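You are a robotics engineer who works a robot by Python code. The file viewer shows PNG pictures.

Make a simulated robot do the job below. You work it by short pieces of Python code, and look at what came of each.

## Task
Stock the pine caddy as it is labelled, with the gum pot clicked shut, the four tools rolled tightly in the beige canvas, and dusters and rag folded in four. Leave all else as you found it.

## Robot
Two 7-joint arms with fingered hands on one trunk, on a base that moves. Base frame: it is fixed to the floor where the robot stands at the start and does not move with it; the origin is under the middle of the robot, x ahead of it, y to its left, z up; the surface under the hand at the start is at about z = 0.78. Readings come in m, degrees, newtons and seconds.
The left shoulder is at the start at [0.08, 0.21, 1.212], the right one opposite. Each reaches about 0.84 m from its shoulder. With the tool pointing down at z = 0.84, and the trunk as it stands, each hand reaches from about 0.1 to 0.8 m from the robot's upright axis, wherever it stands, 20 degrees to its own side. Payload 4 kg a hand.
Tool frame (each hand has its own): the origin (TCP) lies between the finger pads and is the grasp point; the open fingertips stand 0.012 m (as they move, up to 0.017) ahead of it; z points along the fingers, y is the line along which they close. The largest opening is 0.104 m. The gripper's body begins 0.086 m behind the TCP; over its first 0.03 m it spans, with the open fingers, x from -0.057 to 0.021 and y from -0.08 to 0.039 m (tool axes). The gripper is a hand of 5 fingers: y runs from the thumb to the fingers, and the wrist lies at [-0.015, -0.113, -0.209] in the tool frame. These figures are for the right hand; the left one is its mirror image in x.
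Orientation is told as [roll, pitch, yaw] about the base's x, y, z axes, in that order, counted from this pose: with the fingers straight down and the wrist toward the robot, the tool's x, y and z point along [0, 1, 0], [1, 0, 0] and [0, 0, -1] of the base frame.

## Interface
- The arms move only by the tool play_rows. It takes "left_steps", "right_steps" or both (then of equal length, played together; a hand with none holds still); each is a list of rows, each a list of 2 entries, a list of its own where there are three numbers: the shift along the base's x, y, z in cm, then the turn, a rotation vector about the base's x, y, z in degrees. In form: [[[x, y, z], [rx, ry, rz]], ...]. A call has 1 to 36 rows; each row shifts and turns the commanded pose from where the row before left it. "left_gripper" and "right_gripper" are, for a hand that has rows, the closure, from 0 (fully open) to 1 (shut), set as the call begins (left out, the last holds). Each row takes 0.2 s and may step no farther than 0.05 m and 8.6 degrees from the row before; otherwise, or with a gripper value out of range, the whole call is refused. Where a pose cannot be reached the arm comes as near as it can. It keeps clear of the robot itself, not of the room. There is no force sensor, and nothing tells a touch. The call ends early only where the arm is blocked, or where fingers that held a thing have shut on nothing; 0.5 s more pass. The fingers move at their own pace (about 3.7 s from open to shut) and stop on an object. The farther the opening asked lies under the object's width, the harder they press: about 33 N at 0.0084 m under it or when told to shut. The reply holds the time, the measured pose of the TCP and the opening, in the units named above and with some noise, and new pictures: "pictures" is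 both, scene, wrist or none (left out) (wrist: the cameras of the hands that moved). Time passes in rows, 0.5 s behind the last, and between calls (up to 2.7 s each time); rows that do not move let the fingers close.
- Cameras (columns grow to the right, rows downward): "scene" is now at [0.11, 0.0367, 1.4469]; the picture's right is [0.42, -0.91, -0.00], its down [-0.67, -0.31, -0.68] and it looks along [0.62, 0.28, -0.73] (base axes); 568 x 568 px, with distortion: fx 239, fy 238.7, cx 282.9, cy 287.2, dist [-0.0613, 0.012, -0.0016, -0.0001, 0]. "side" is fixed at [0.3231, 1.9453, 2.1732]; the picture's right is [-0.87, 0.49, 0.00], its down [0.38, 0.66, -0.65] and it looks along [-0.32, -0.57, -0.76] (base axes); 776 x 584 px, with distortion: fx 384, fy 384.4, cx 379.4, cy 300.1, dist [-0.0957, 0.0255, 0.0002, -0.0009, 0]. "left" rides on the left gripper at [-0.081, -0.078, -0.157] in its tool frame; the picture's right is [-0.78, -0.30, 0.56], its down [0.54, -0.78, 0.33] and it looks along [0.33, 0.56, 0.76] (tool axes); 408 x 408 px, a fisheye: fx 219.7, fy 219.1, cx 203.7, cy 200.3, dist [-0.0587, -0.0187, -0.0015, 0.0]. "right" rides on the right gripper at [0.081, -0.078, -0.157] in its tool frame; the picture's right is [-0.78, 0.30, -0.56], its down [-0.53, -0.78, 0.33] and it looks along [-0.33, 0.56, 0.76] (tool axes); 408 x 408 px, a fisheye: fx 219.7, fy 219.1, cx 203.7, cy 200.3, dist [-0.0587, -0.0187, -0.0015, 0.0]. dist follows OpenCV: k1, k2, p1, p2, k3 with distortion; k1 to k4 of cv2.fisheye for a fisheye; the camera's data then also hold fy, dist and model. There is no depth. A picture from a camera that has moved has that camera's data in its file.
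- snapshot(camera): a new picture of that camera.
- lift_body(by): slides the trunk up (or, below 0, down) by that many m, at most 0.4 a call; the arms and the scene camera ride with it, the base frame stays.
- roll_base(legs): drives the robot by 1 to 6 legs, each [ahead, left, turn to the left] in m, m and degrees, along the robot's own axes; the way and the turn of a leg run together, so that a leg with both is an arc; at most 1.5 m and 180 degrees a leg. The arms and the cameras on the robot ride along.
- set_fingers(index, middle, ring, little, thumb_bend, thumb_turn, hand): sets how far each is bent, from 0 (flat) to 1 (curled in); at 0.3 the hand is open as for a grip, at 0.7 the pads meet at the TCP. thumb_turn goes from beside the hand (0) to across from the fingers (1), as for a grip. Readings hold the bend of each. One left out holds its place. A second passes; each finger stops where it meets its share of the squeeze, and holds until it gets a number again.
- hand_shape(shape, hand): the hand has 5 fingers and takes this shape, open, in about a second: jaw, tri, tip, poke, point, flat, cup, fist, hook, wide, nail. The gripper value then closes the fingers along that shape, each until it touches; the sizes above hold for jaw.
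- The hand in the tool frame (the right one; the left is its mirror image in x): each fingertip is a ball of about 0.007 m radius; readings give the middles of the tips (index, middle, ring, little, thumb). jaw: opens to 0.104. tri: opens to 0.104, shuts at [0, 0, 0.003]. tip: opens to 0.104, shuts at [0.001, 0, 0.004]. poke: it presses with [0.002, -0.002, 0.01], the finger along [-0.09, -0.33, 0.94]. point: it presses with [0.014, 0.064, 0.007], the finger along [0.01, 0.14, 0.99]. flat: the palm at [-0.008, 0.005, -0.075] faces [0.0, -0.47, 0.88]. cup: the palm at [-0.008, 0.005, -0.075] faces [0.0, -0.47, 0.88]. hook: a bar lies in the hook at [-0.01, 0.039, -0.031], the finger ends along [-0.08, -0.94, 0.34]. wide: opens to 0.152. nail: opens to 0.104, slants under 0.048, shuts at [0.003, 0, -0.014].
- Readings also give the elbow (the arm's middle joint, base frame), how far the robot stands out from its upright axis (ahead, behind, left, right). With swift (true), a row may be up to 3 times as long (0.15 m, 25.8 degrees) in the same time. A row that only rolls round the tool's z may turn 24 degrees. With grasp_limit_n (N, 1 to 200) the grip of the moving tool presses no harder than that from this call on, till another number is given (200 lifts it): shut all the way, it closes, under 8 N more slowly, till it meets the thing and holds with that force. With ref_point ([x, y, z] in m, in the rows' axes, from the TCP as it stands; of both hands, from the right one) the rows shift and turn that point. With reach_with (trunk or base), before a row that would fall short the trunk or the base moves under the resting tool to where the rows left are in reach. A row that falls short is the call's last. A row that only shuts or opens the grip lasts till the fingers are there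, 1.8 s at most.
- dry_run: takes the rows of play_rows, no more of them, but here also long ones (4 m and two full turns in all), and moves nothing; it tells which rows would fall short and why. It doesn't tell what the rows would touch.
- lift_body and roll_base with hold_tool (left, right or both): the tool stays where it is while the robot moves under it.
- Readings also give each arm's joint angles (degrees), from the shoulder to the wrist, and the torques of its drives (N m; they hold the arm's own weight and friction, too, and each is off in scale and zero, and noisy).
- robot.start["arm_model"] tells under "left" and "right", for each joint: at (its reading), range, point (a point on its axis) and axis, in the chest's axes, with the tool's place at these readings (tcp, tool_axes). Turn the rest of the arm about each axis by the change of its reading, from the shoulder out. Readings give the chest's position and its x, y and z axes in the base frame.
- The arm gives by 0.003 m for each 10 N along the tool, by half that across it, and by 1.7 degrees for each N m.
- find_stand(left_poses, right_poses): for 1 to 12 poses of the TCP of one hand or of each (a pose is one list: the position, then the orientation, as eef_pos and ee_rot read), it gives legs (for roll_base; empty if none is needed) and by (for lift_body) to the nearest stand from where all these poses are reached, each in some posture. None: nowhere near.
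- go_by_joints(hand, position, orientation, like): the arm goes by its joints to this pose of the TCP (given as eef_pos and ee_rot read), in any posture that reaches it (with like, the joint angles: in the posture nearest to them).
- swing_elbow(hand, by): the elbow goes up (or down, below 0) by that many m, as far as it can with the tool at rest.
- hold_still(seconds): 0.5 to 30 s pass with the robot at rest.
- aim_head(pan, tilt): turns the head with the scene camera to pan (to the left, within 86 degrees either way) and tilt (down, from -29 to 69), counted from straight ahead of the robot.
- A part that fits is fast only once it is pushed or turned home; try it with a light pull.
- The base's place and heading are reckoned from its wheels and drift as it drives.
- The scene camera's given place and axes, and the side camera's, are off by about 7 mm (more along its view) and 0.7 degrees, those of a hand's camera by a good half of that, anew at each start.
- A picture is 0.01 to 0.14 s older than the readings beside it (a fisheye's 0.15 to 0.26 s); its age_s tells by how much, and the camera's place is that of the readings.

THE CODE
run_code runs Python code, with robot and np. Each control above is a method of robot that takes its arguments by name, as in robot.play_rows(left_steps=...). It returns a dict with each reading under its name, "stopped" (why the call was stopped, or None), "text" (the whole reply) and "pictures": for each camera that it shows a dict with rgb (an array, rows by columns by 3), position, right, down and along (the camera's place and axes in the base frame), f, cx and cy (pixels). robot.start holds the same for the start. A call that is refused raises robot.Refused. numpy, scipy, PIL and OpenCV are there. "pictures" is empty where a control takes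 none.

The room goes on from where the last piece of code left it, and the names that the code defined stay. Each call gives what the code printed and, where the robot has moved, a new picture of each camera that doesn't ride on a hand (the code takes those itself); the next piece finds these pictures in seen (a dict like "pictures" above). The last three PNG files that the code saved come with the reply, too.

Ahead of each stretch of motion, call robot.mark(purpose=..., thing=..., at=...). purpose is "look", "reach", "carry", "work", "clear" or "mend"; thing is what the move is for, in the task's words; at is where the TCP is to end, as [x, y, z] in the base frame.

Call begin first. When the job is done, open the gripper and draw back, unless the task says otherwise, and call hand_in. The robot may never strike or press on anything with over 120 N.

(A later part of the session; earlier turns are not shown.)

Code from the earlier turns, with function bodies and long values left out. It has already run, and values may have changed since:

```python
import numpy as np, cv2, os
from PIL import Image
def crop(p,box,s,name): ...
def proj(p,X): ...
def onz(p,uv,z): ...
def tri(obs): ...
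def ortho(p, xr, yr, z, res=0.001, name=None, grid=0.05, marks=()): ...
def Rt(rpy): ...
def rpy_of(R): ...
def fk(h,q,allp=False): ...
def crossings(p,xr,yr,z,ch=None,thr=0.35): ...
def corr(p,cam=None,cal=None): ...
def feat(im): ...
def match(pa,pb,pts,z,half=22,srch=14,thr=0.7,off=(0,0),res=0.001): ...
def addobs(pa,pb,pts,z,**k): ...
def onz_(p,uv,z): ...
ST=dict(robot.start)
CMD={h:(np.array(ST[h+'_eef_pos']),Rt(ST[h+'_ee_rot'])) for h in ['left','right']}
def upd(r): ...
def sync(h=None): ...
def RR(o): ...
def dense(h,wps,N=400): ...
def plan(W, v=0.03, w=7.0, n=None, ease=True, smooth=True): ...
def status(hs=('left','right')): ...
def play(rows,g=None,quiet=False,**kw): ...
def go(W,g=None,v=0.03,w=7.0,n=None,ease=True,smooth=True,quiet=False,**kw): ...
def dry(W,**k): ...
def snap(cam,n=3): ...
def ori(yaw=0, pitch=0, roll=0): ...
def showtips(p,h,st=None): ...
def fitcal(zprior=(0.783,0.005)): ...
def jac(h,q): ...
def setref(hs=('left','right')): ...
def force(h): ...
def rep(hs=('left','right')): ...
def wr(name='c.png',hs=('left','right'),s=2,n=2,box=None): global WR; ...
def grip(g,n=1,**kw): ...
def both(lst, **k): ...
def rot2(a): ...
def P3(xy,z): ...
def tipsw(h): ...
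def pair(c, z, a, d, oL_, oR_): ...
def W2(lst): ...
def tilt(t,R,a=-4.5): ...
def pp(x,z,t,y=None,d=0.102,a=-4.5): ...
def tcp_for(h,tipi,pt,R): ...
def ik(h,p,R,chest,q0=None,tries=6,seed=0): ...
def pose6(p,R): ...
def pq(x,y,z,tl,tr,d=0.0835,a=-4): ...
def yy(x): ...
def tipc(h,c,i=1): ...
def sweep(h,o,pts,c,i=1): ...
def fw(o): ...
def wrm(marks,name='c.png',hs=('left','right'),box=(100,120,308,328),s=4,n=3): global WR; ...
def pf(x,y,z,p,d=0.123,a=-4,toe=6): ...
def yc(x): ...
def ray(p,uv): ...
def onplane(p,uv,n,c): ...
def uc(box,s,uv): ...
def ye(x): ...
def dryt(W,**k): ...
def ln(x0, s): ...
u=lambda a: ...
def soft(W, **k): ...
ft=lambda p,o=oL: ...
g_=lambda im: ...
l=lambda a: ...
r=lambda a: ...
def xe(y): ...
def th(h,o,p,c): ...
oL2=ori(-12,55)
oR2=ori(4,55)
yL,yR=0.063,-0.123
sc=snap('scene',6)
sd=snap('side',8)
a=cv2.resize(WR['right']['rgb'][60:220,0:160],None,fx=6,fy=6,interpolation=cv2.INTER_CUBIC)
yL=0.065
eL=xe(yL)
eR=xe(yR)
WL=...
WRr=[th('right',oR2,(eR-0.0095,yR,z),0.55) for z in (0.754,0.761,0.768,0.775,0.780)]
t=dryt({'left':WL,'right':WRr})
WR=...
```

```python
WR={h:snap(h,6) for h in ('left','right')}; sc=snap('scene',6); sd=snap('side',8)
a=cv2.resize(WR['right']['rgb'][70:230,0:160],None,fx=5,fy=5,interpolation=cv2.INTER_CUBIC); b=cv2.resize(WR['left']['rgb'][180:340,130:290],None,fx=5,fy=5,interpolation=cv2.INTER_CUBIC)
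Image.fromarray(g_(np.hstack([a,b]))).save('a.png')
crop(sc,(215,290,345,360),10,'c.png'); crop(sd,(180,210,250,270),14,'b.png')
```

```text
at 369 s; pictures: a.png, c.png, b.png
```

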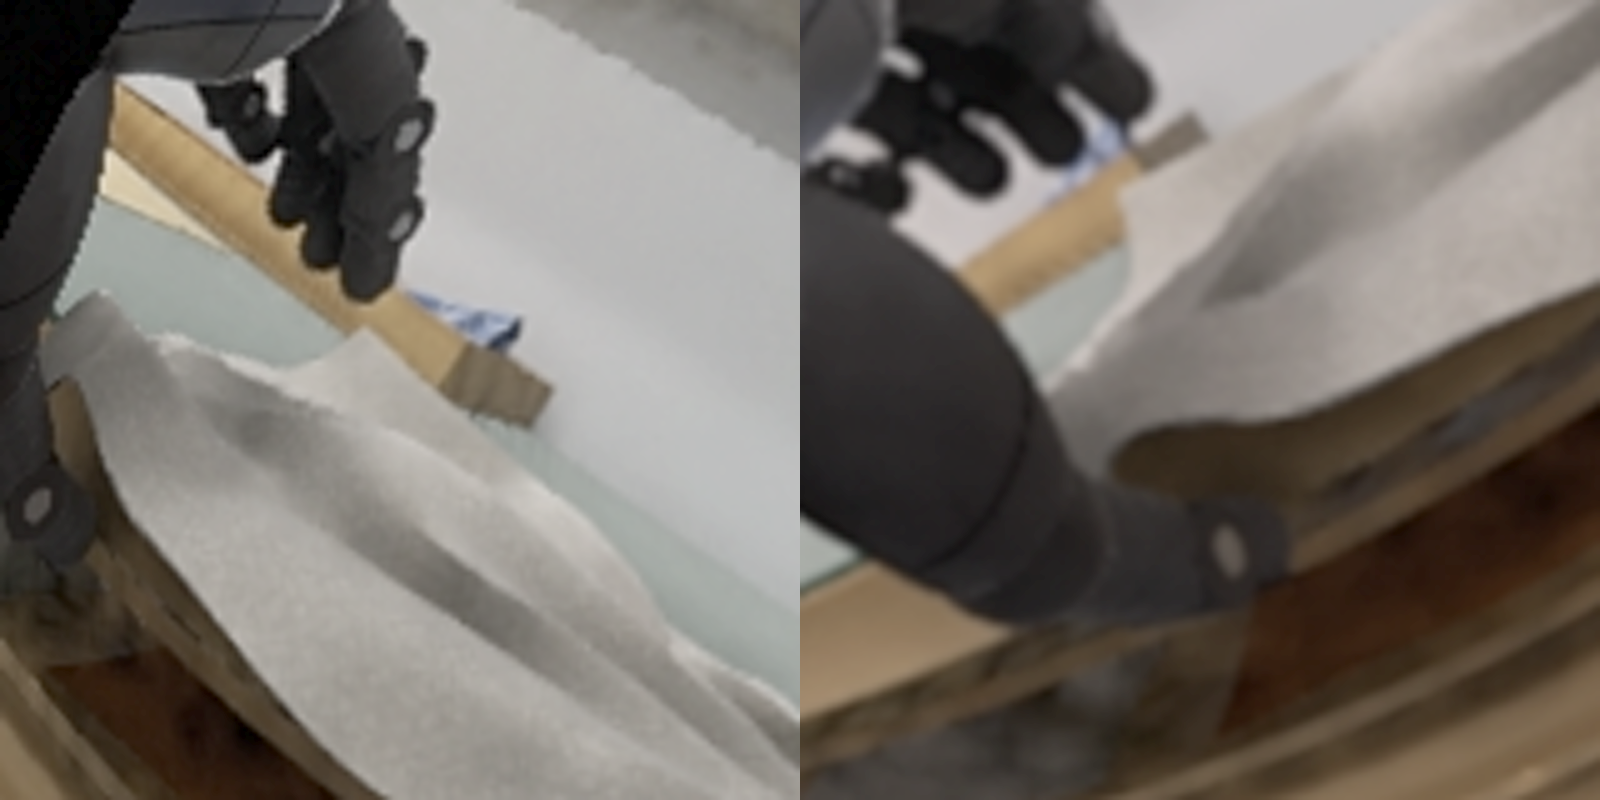

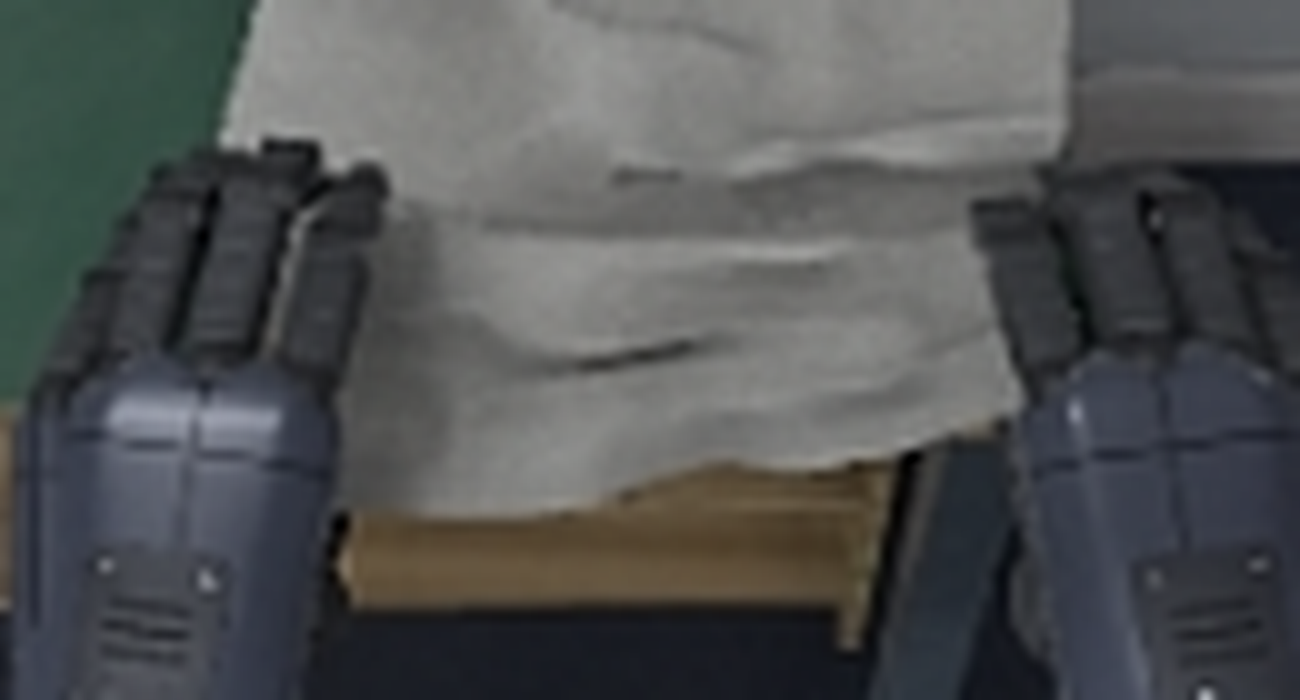

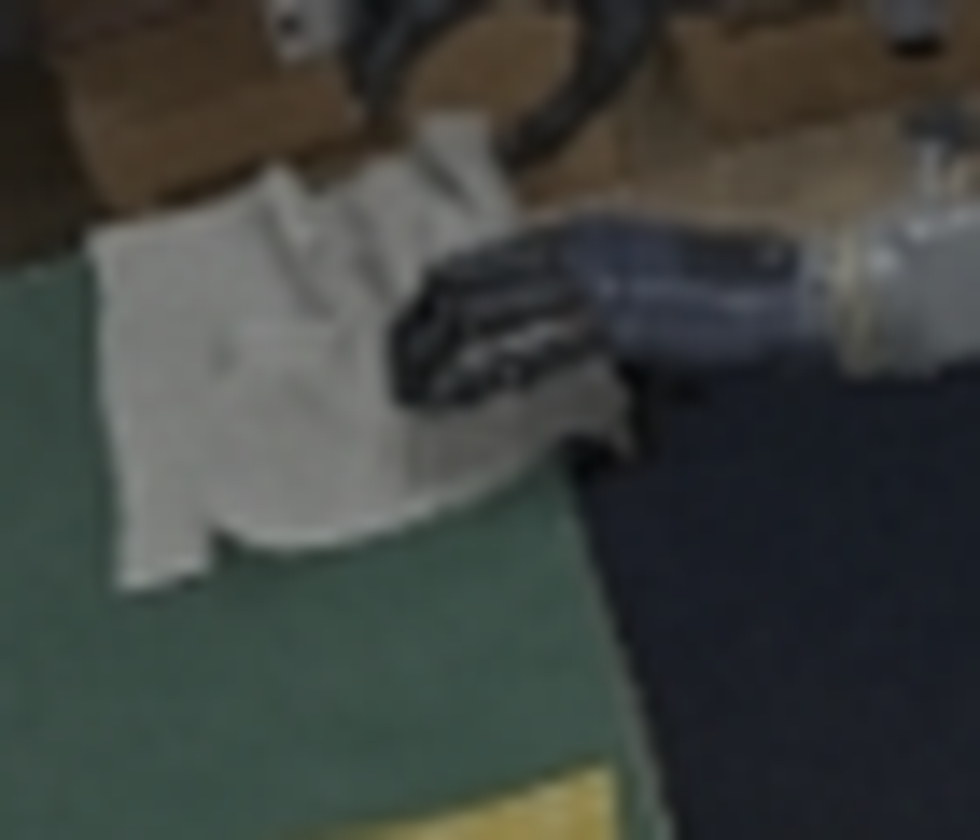

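```python
robot.mark(purpose='reach',thing='rag',at=list(map(float,CMD['right'][0])))
soft({'left':[(CMD['left'][0]+[-0.024,0.002,-0.002],oL2)],'right':[(CMD['right'][0]+[0.002,0,0.001],oR2)]},g={'left':0.75,'right':1.0},n=9,ease=False)
print(np.round(tipsw('left'),3),ST['right_fingertips'])
WR={h:snap(h,4) for h in ('left','right')}
wr('c.png',box=(40,80,328,320),s=3)
```

```text
left pos [0.3043, 0.0623, 0.791] rot [-0.5, -55.0, -11.4] gap 0.0263 err mm [-1.8  0.   0.3] q [-50.9, -33.9, -1.8, 103.8, -115.3, -45.5, 121.3] tq [-0.13, -1.22, 0.64, 6.52, -0.7, -0.64, -0.01]
right pos [0.3123, -0.1218, 0.8081] rot [-0.3, -55.0, 3.9] gap 0.0054 err mm [-1.8  0.1  0.1] q [-37.5, -39.5, -2.0, 109.0, -119.4, -42.1, 124.1] tq [0.37, -1.5, 0.78, 6.56, -0.68, -0.94, -0.12]
[[0.317 0.053 0.805]
 [0.32  0.07  0.805]
 [0.321 0.088 0.808]
 [0.316 0.104 0.816]
 [0.295 0.064 0.772]] [[0.0055, 0.001, 0.0045], [-0.0102, -0.0006, 0.0038], [-0.0277, -0.0005, -0.0004], [-0.0419, 0.002, -0.0122], [0.0003, -0.0266, 0.0035]]
at 371 s; pictures: scene, side, c.png
```

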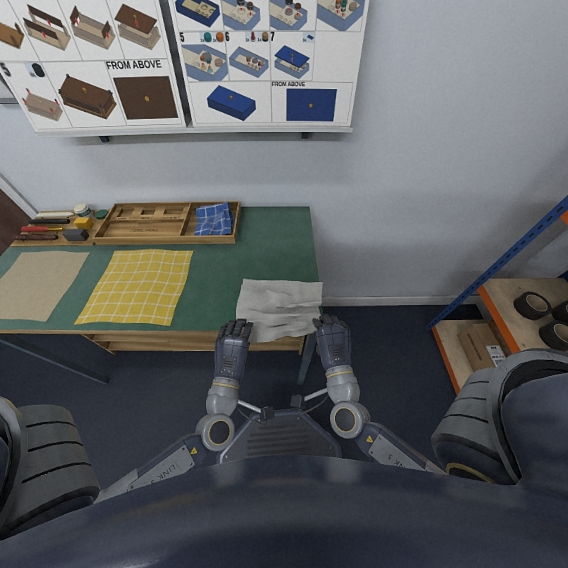

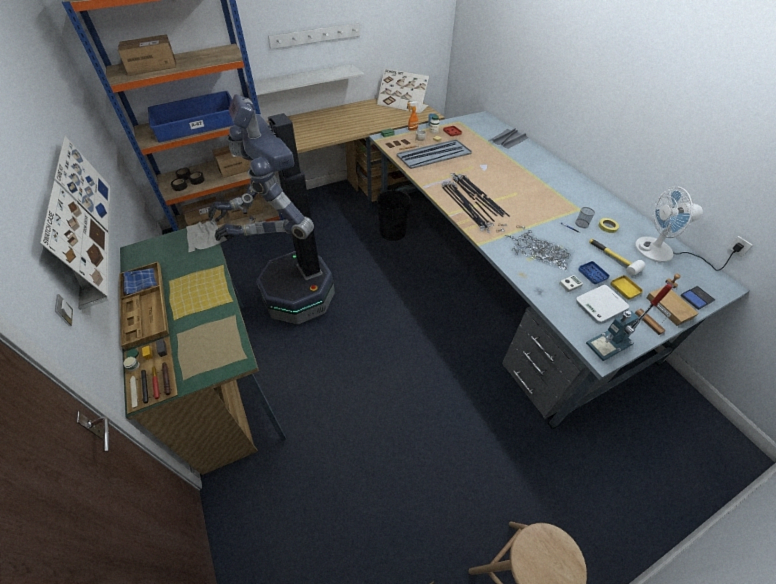

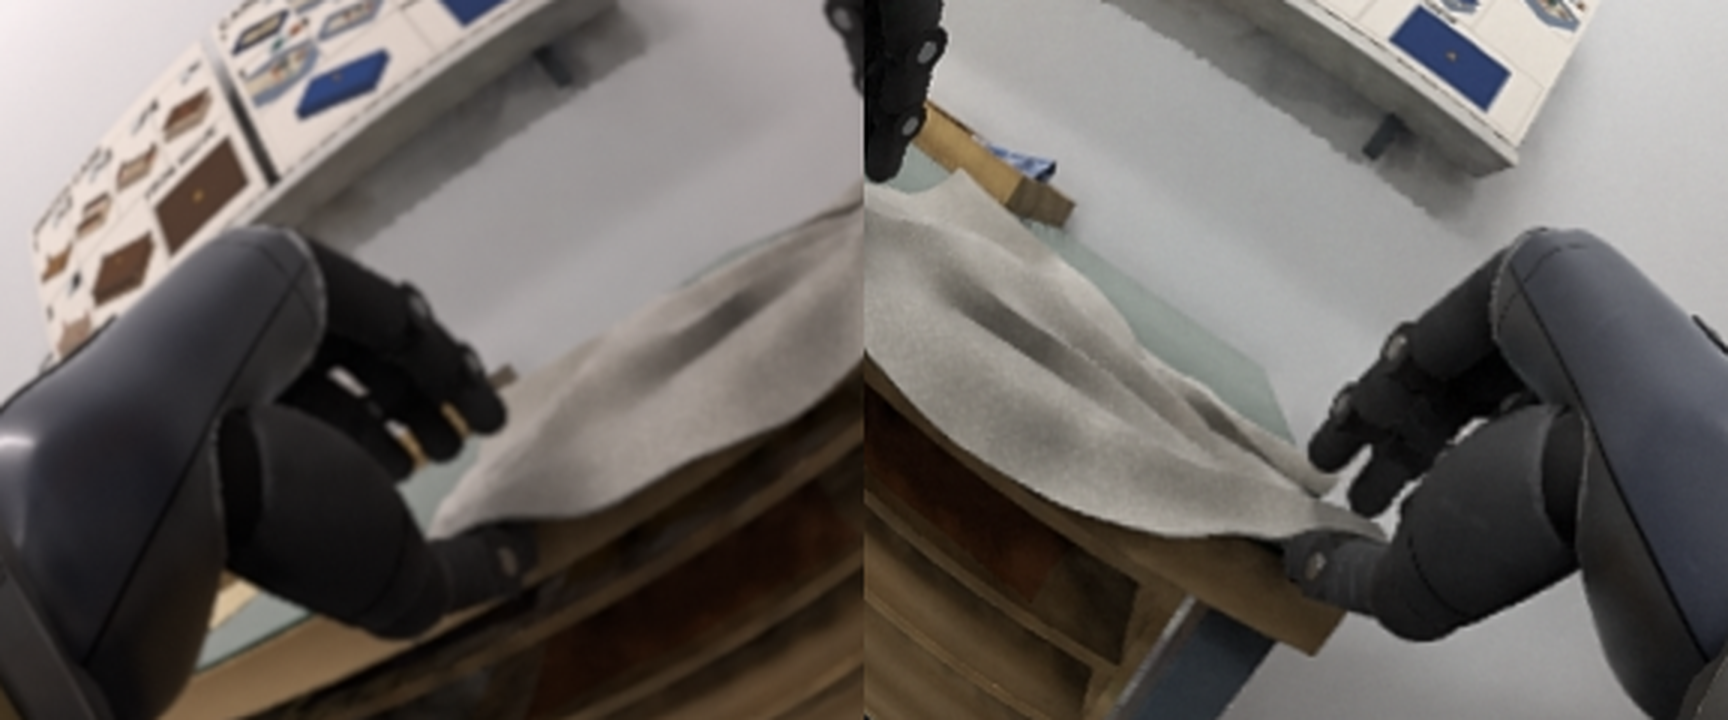

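```python
try: grip({'left':1.0,'right':1.0})
except RuntimeError: pass
print(ST['left_fingertips'],ST['right_fingertips'])
WR={h:snap(h,4) for h in ('left','right')}
wr('c.png',box=(100,160,308,320),s=4)
def pr(x,z,p,d=0.107,yo=0.0,toe=8): return pf(x,yc(x)+yo,z,p,d=d,toe=toe)
yo=-0.010
LIFT=[pr(0.318,0.85,52,0.099,0.012),pr(0.355,0.96,50,0.105,0.0),pr(0.385,1.04,48,0.107,yo)]
LAY=[pr(0.39,1.02,48,yo=yo),pr(0.42,1.003,48,yo=yo),pr(0.465,0.965,48,yo=yo),pr(0.515,0.912,48,yo=yo),pr(0.503,0.882,45,yo=yo),pr(0.46,0.84,40,yo=yo),pr(0.418,0.806,35,yo=yo)]
print(dryt(W2(LIFT))); print(dryt(W2(LIFT+LAY)))
```

```text
[[-0.0069, 0.0039, 0.004], [0.0119, 0.0021, 0.0055], [0.0277, 0.0002, 0.0013], [0.043, 0.0025, -0.0114], [0.0002, -0.0086, 0.0051]] [[0.0062, -0.0015, 0.0013], [-0.011, -0.003, 0.0029], [-0.0284, -0.0007, 0.0006], [-0.0419, 0.002, -0.0122], [0.0, -0.0232, 0.0036]]
right hand would fall short: row 6 (row 6: the arm would meet the robot's body; short by 0.042 m and 1.0 degrees; the last pose is in reach with the trunk moved by 0.05 m; with reach_with the robot looks for a place from which the rows are in reach)
right hand would fall short: row 6 (row 6: the arm would meet the robot's body; short by 0.031 m and 1.0 degrees; another posture of the arm reaches the last pose; with reach_with the robot looks for a place from which the rows are in reach)
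at 373 s; pictures: scene, side, c.png
```

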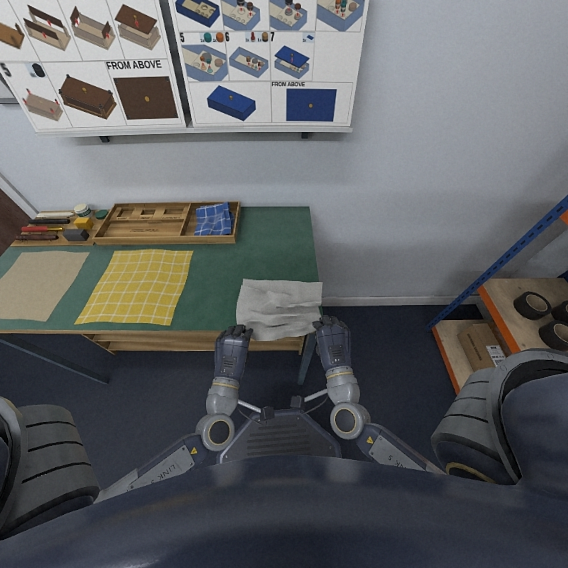

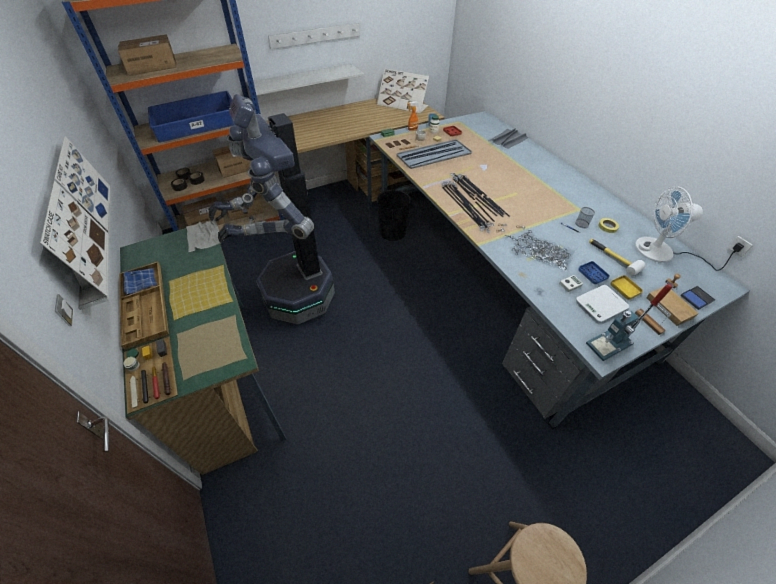

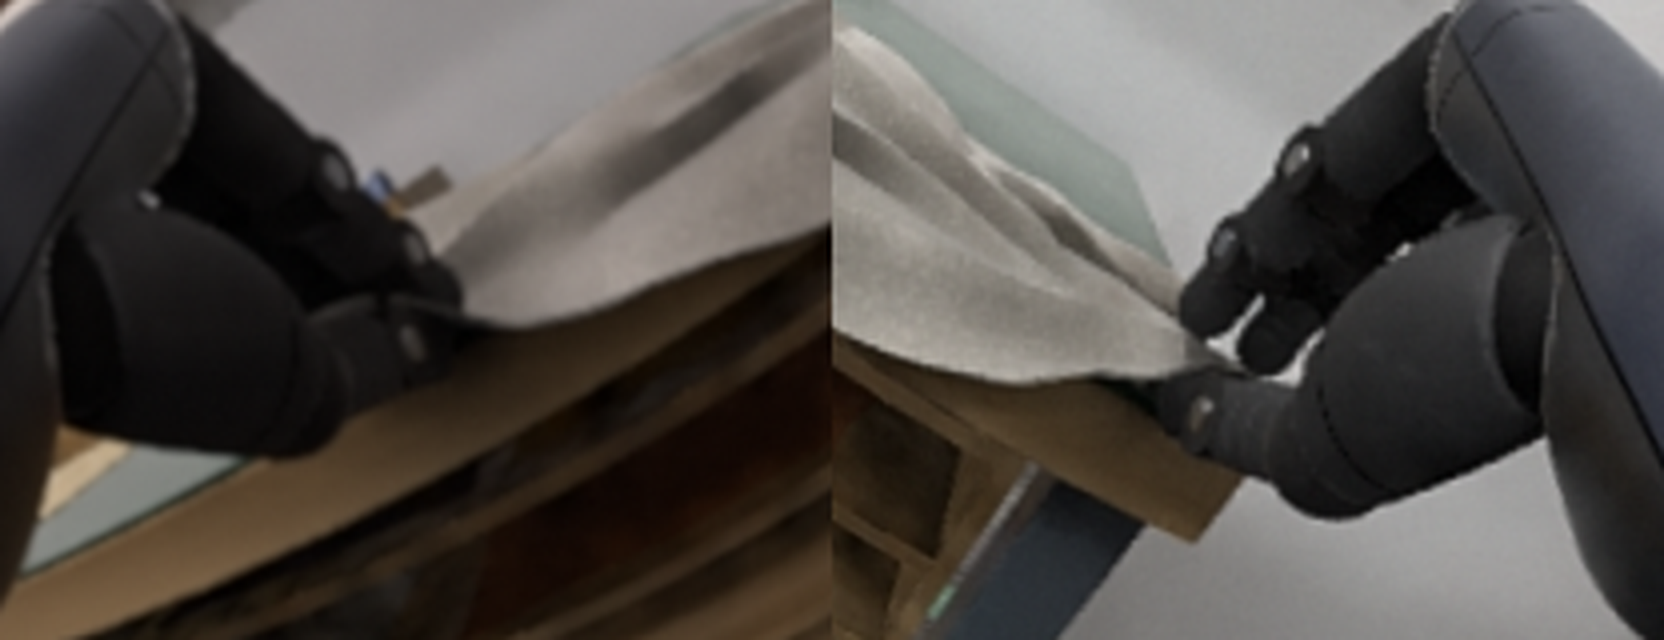

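```python
soft({'right':[(CMD['right'][0]+[0.0,0,0.005],oR2)]},g={'right':1.0},n=4,ease=False)
print(ST['right_fingertips'])
WR={h:snap(h,4) for h in ('left','right')}
wr('c.png',box=(100,160,308,320),s=4)
```

```text
right pos [0.3136, -0.1215, 0.8128] rot [-0.3, -55.1, 3.9] gap 0.0 err mm [-0.5  0.4 -0.2] q [-37.3, -39.7, -2.0, 109.9, -119.1, -41.6, 123.3] tq [0.02, -2.31, 0.29, 6.34, -0.72, -0.81, -0.07]
[[0.006, -0.0001, 0.004], [-0.0109, -0.002, 0.0031], [-0.0284, -0.0007, 0.0006], [-0.0419, 0.002, -0.0122], [-0.0001, -0.0121, 0.002]]
at 374 s; pictures: scene, side, c.png
```

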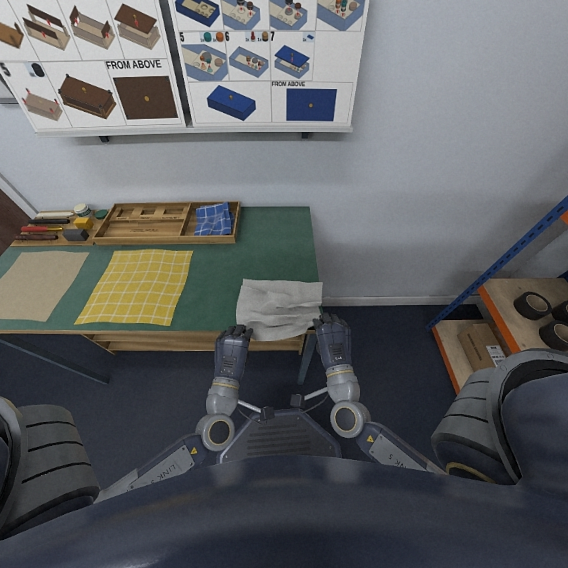

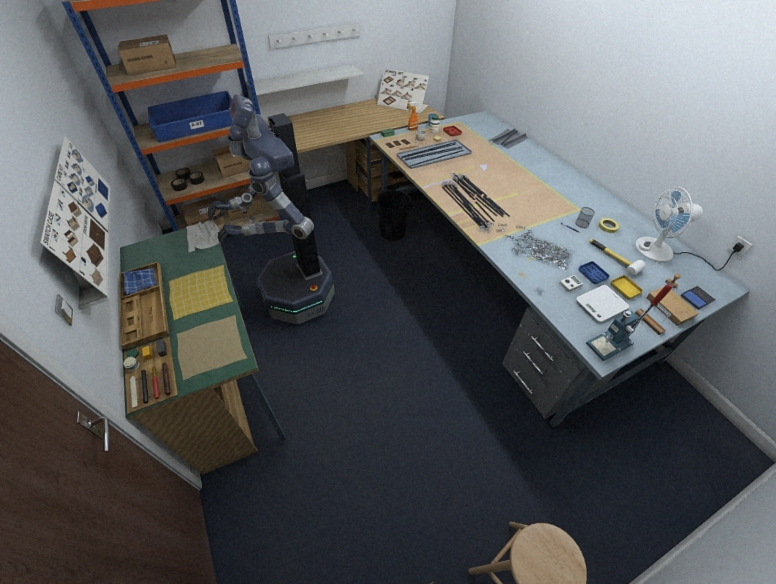

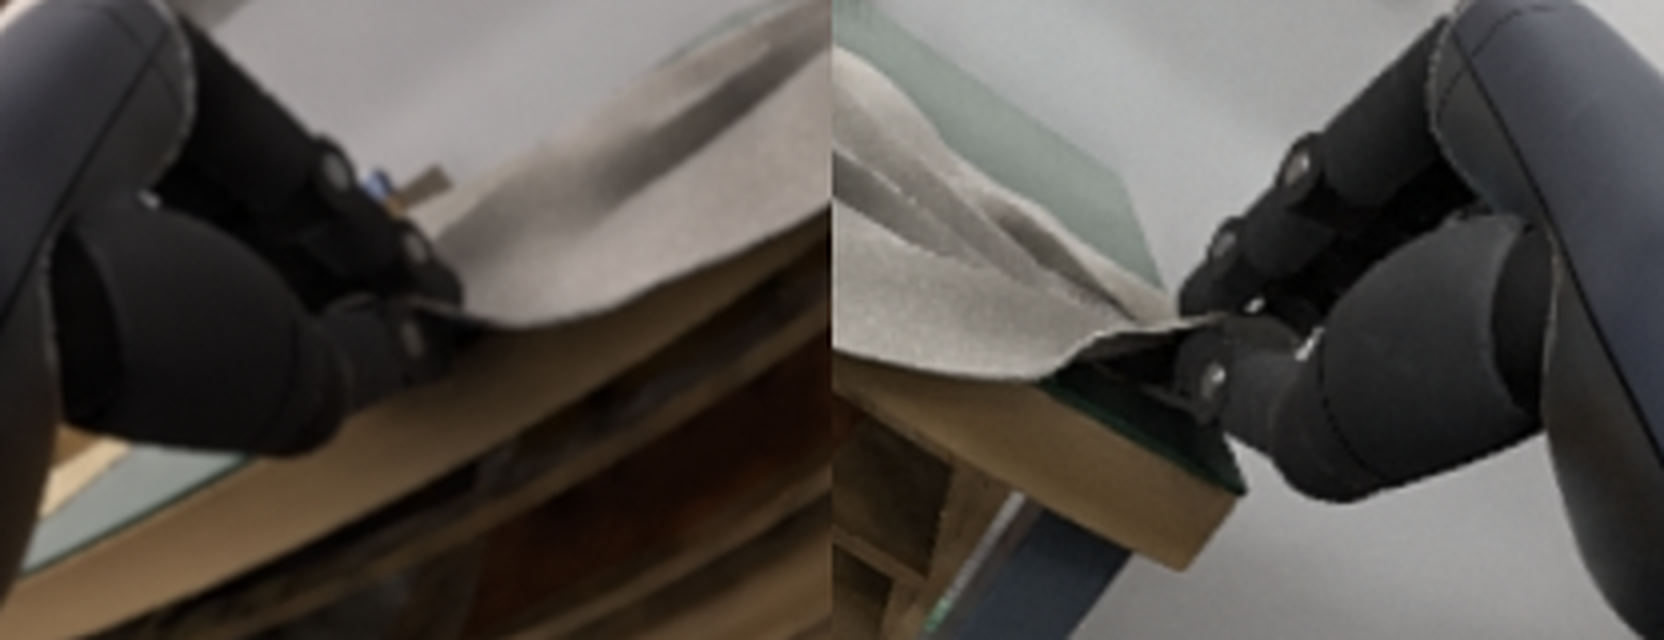

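```python
LIFT=[pr(0.325,0.86,52,0.098,0.012),pr(0.385,0.972,48,0.104,yo)]
t=dryt(W2(LIFT)); print(t)
if t.startswith('every'):
    robot.mark(purpose='work',thing='rag',at=[0.378,-0.157,1.042])
    go(W2(LIFT),v=0.025)
    c0={h:CMD[h] for h in CMD}
    upd(robot.lift_body(by=0.07)); sync(); status()
    wr('c.png')
    sc=snap('scene',3); crop(sc,(160,160,420,400),4,'a.png')
```

```text
every row is in reach
left pos [0.3913, 0.049, 0.9723] rot [-0.3, -48.2, -11.8] gap 0.0 err mm [-1.  -1.1  0.3] q [-45.2, -7.5, 10.8, 130.9, -32.4, -44.1, 28.2] tq [1.18, 2.25, 0.99, 5.85, -0.81, 1.07, -0.07]
right pos [0.3783, -0.1566, 0.9716] rot [0.3, -48.1, 3.8] gap 0.0 err mm [ 0.6  0.8 -0.4] q [-42.9, -23.4, 26.9, 139.1, -21.8, -37.5, 29.6] tq [0.74, 0.24, 1.9, 5.57, -0.62, 0.94, -0.23]
left pos [0.3909, 0.0493, 1.0408] rot [-0.3, -48.2, -11.7] gap 0.0 err mm [0. 0. 0.] q [-46.1, -7.9, 11.5, 130.8, -33.0, -43.8, 29.0] tq [0.28, 3.11, 0.95, 6.23, -0.49, 0.96, -0.12]
right pos [0.3788, -0.1569, 1.0405] rot [0.2, -48.1, 3.8] gap 0.0 err mm [0. 0. 0.] q [-43.0, -23.7, 26.9, 138.7, -22.5, -37.1, 30.3] tq [-0.27, 0.22, 1.82, 6.27, -0.53, 0.94, -0.18]
at 381 s; pictures: scene, side, c.png, a.png
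```

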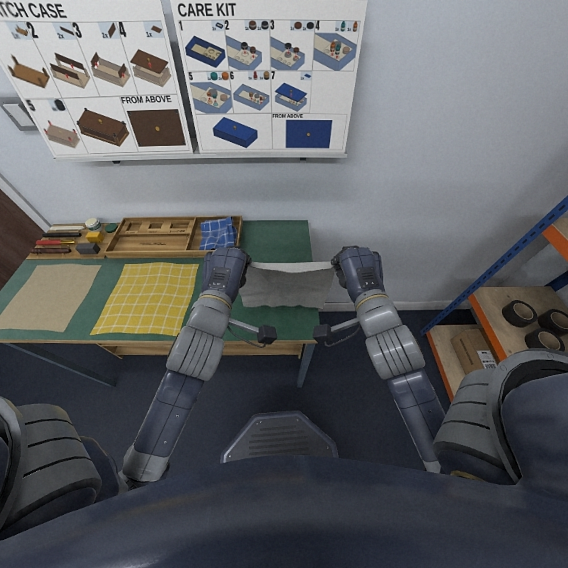

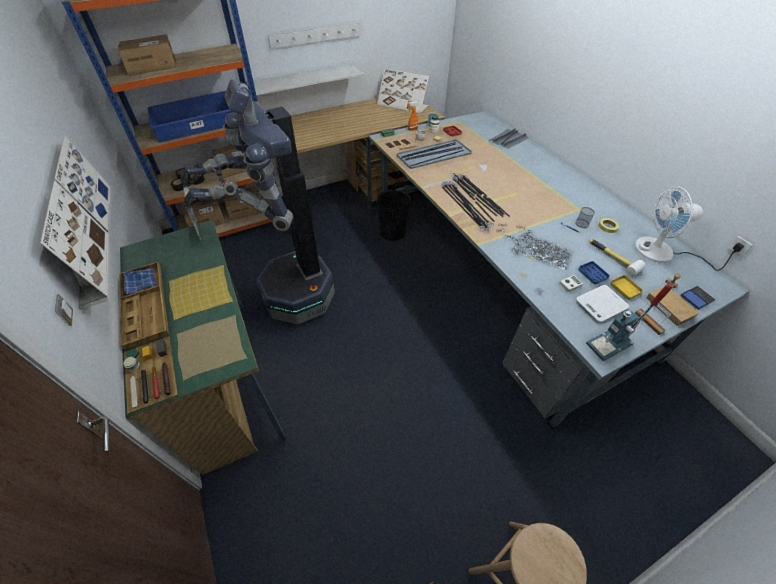

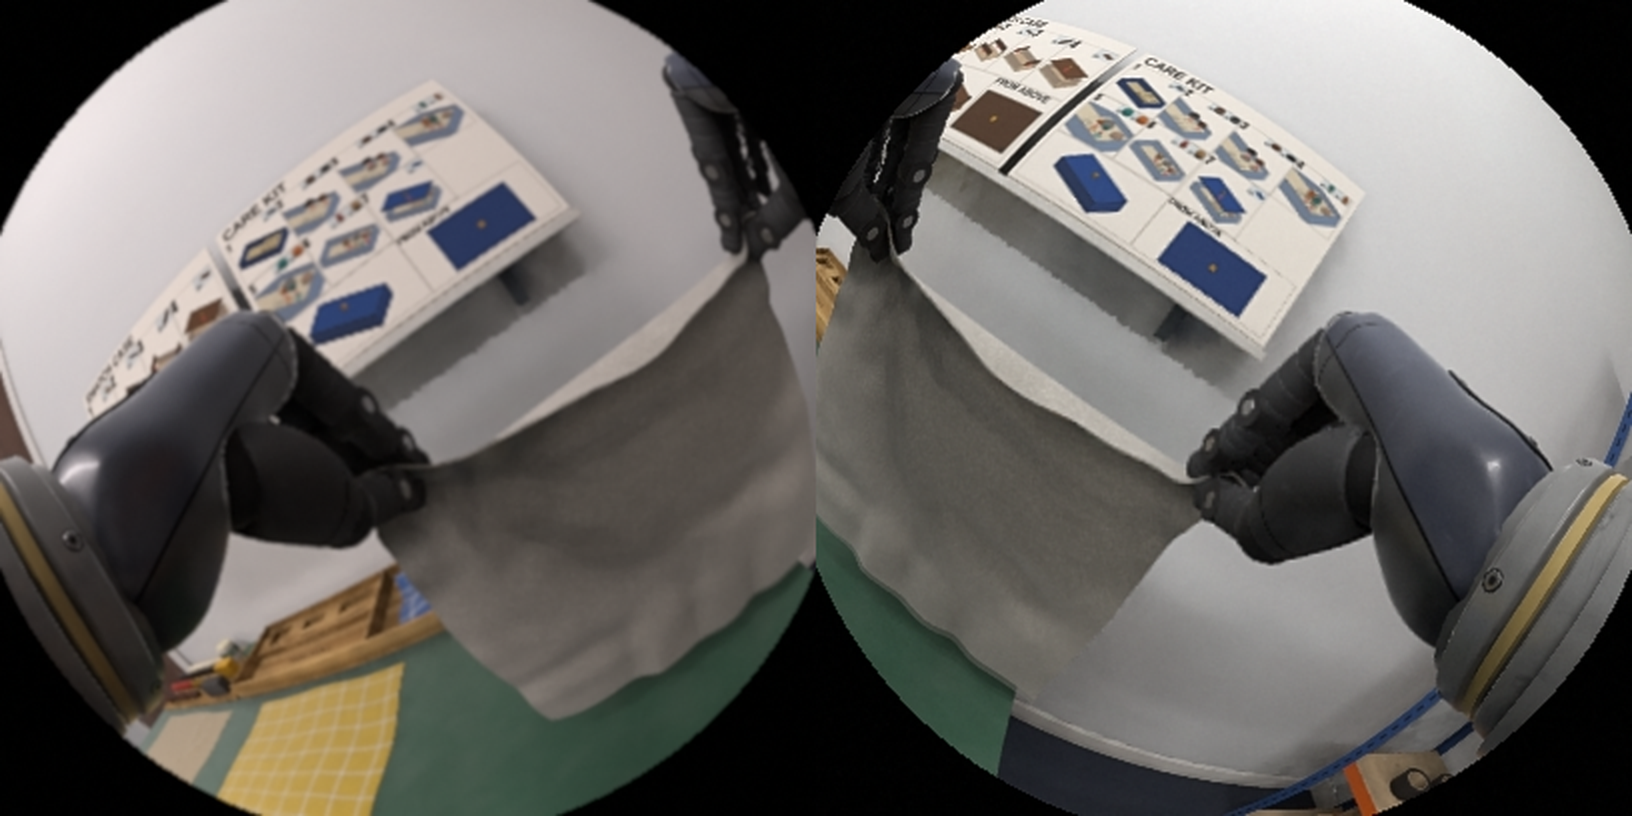

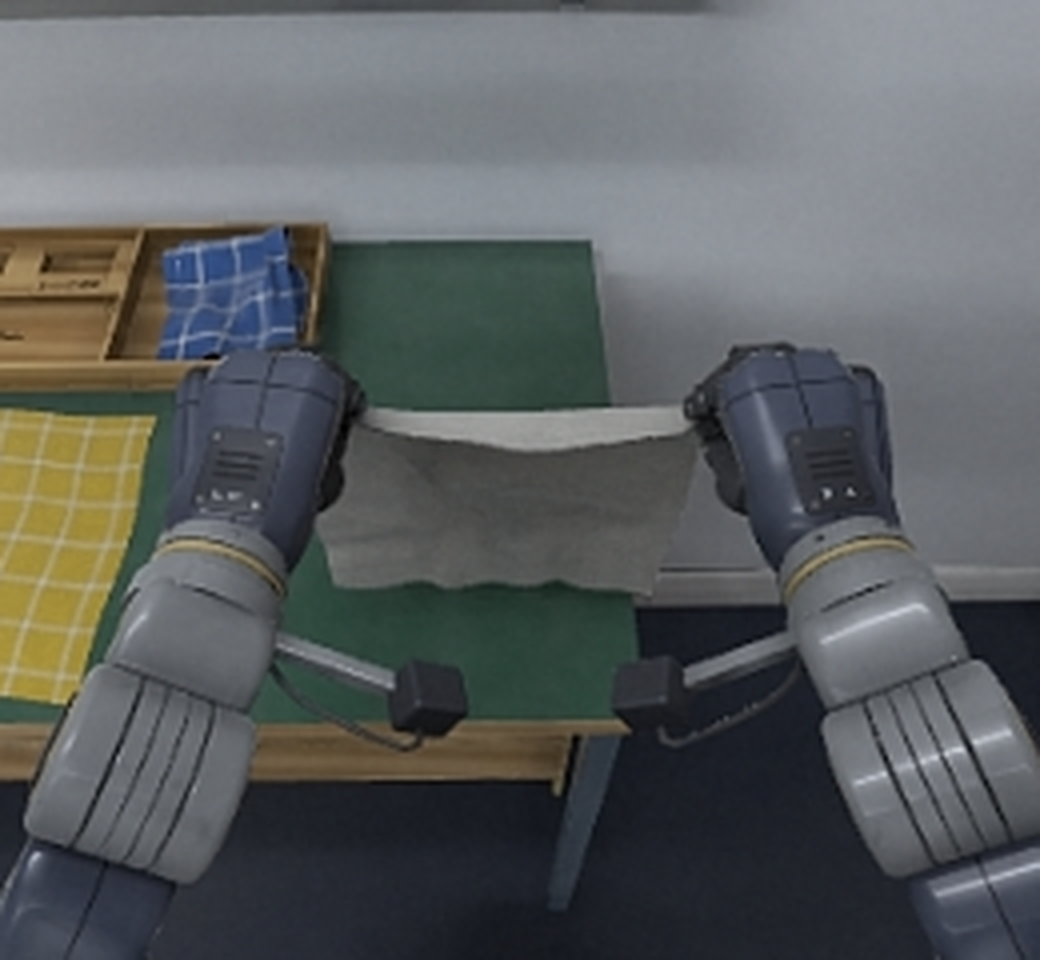

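```python
u=lambda a:uc((160,160),4,a); l=lambda a:uc((0,0),2,a); r=lambda a:uc((0,0),2,(a[0]-816,a[1]))
print(tri([(sc,u((335,588))),(WR['left'],l((552,720)))])); print(tri([(sc,u((652,597))),(WR['right'],r((1040,700)))]))
print(onplane(sc,u((652,597)),(1,0,0),0.385), onplane(sc,u((700,440)),(1,0,0),0.385))
WR={h:snap(h,5) for h in ('left','right')}
a=cv2.resize(WR['right']['rgb'][210:380,60:230],None,fx=5,fy=5,interpolation=cv2.INTER_CUBIC)
Image.fromarray(np.clip((a.astype(float)-60)*2.2,0,255).astype(np.uint8)).save('a.png')
```

```text
(array([0.4125, 0.0834, 0.8119]), [array([-0.2,  0.3]), array([ 0.2, -0.7])])
(array([ 0.3904, -0.1616,  0.8091]), [array([0.9, 0.1]), array([-1.5, -1. ])])
[ 0.385  -0.1564  0.8201] [ 0.385  -0.1579  1.0067]
at 381 s; pictures: a.png
```

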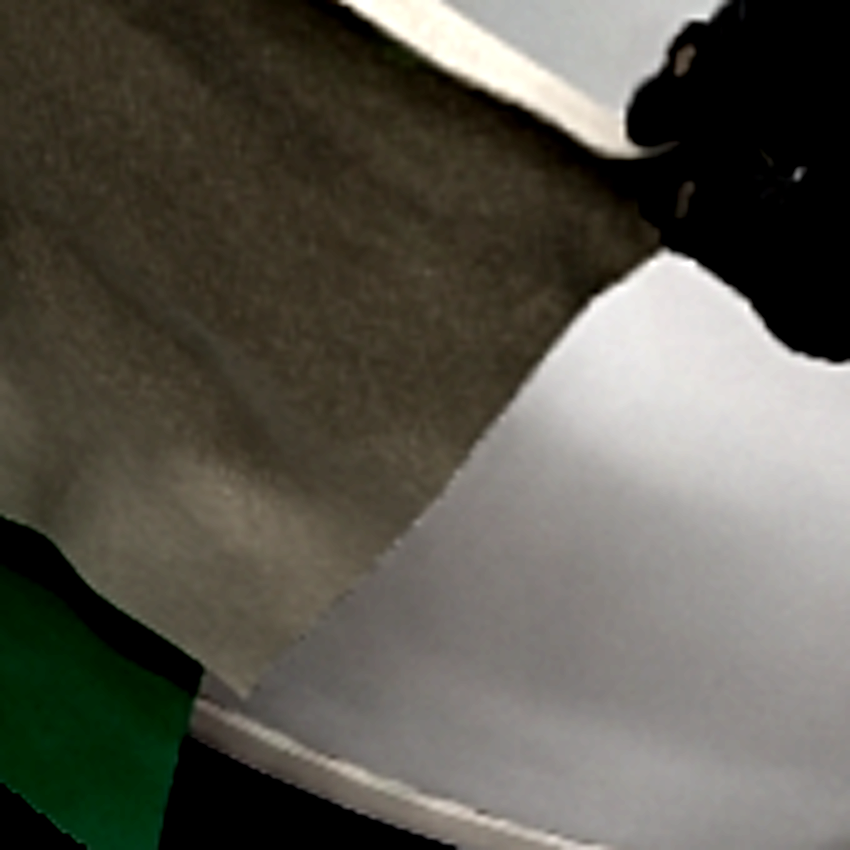

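```python
yo=-0.021
q_=lambda x,z,p:pr(x,z,p,d=0.1045,yo=yo)
LAY=[q_(0.387,1.016,48),q_(0.415,0.998,48),q_(0.459,0.959,48),q_(0.507,0.909,48),q_(0.498,0.878,45),q_(0.457,0.838,40),q_(0.428,0.817,37)]
t=dryt(W2(LAY)); print(t)
if t.startswith('every'):
    robot.mark(purpose='work',thing='rag',at=[0.403,-0.17,0.806])
    go(W2(LAY),v=0.018)
    wr('c.png',n=4)
    sc=snap('scene',4); ortho(sc,(0.30,0.60),(-0.24,0.16),0.783,res=0.0004,name='a.png',grid=0.02)
```

```text
every row is in reach
left pos [0.4355, 0.0363, 0.8179] rot [0.2, -37.0, -12.3] gap 0.0 err mm [ 0.2 -0.3  0.9] q [-42.9, -8.1, 11.9, 94.1, -53.3, -21.8, 58.0] tq [1.35, 2.79, 1.54, 6.86, -0.62, 0.08, -0.09]
right pos [0.4206, -0.1713, 0.8176] rot [-0.1, -37.0, 4.2] gap 0.0 err mm [-0.1  0.5  0.6] q [-27.9, -19.8, 17.7, 101.6, -30.9, -10.9, 38.1] tq [1.28, 0.42, 2.44, 6.52, -0.45, 0.45, -0.15]
at 386 s; pictures: scene, side, c.png, a.png
```

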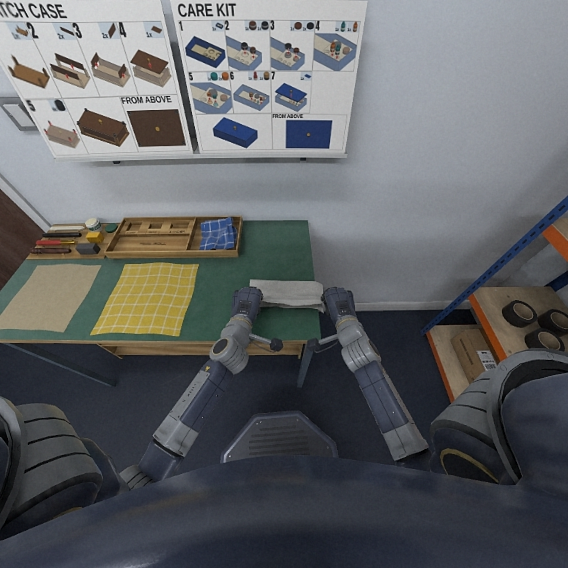

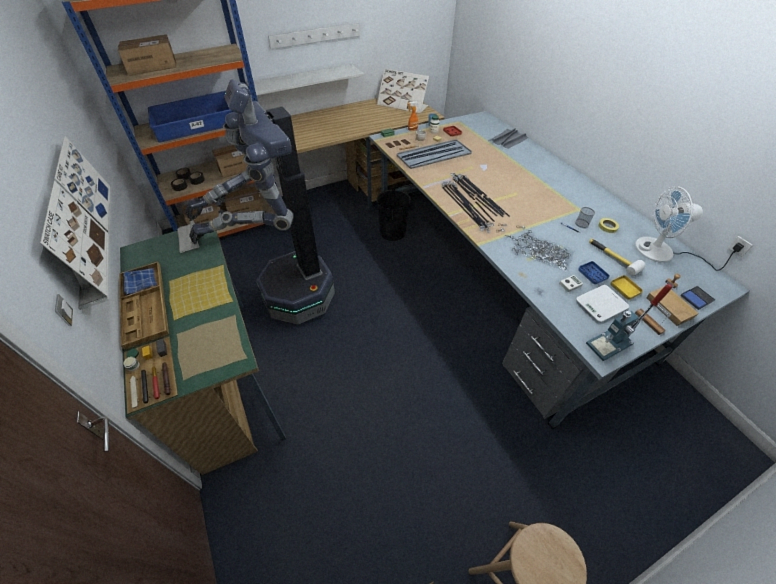

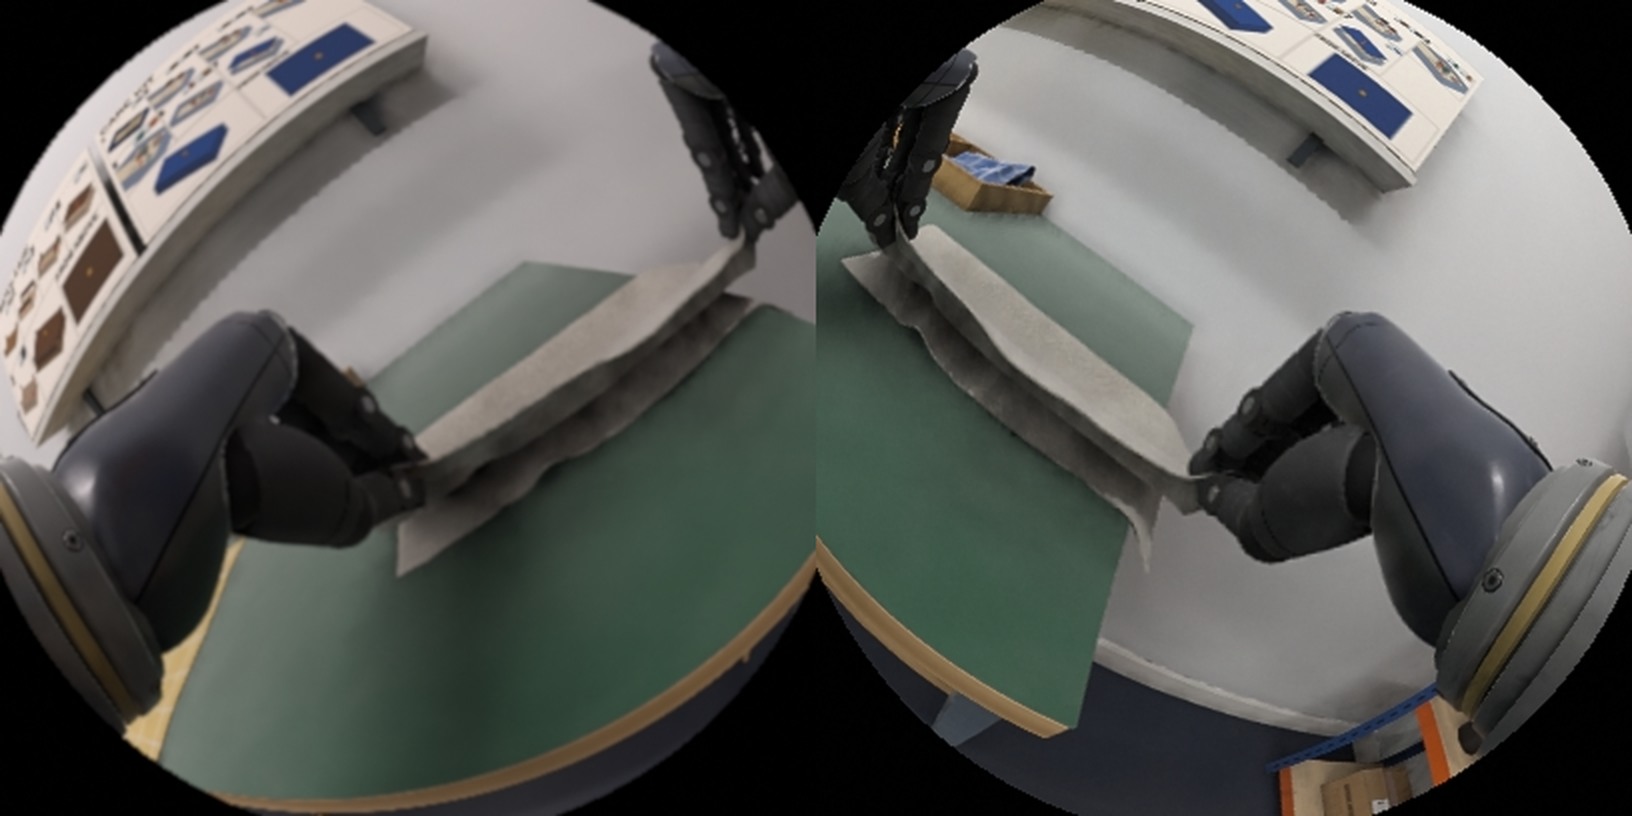

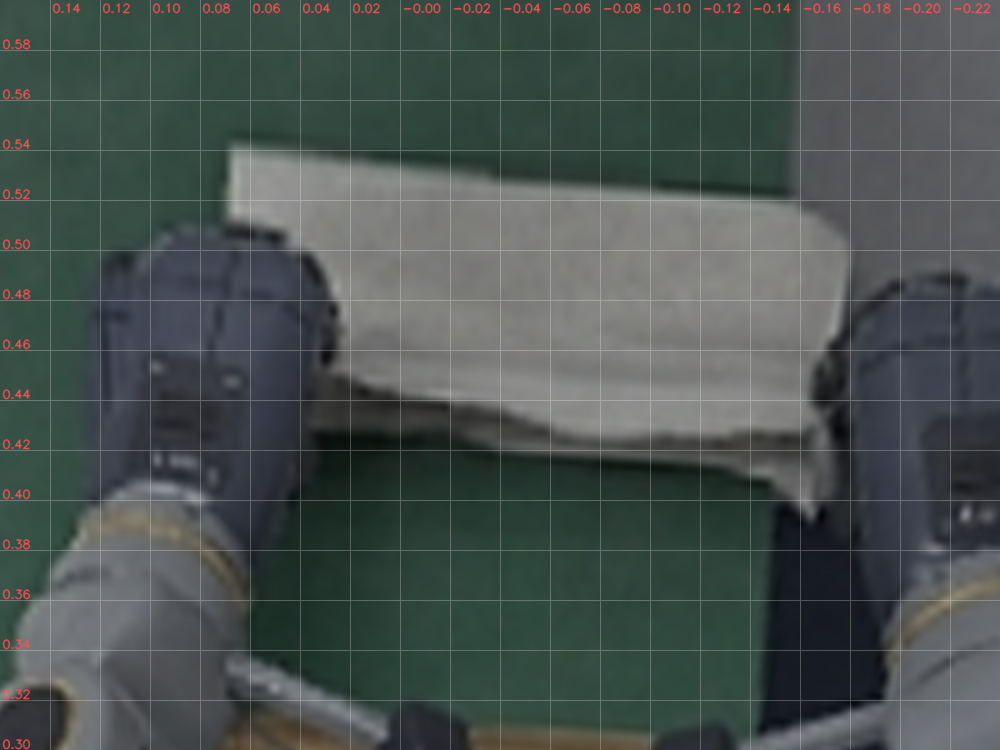

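```python
print('NL low',tri([(WR['left'],l((398,577))),(WR['right'],r((842,258)))]))
print('NR low',tri([(WR['right'],r((1147,572))),(sc,proj(sc,(0.392,-0.166,0.783)))]))
print('crease L',tri([(WR['right'],r((928,224))),(sc,proj(sc,(0.541,0.067,0.783)))]))
print('crease R',tri([(WR['left'],l((655,266))),(sc,proj(sc,(0.519,-0.16,0.783)))]))
for a in [(480,522),(560,463),(640,408),(720,340)]: print(onz(WR['left'],l(a),0.783))
sd=snap('side',8); crop(sd,(165,205,235,265),14,'b.png')
a=cv2.resize(WR['right']['rgb'][80:200,0:120],None,fx=7,fy=7,interpolation=cv2.INTER_CUBIC); b=cv2.resize(WR['left']['rgb'][70:190,288:408],None,fx=7,fy=7,interpolation=cv2.INTER_CUBIC)
Image.fromarray(g_(np.hstack([a,b]))).save('a.png')
```

```text
NL low (array([0.4254, 0.0683, 0.7832]), [array([-0.2, -0.3]), array([-0.2,  0.3])])
NR low (array([ 0.4043, -0.1719,  0.7597]), [array([-0.2, -0.2]), array([0.1, 0. ])])
crease L (array([0.5271, 0.069 , 0.7953]), [array([ 2.9, -0.2]), array([-1. ,  1.1])])
crease R (array([ 0.5141, -0.1594,  0.7887]), [array([-0.6,  0.1]), array([0.2, 0.2])])
[[0.4254 0.0225 0.783 ]]
[[ 0.4249 -0.0202  0.783 ]]
[[ 0.4175 -0.0618  0.783 ]]
[[ 0.4113 -0.1138  0.783 ]]
at 386 s; pictures: b.png, a.png
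```

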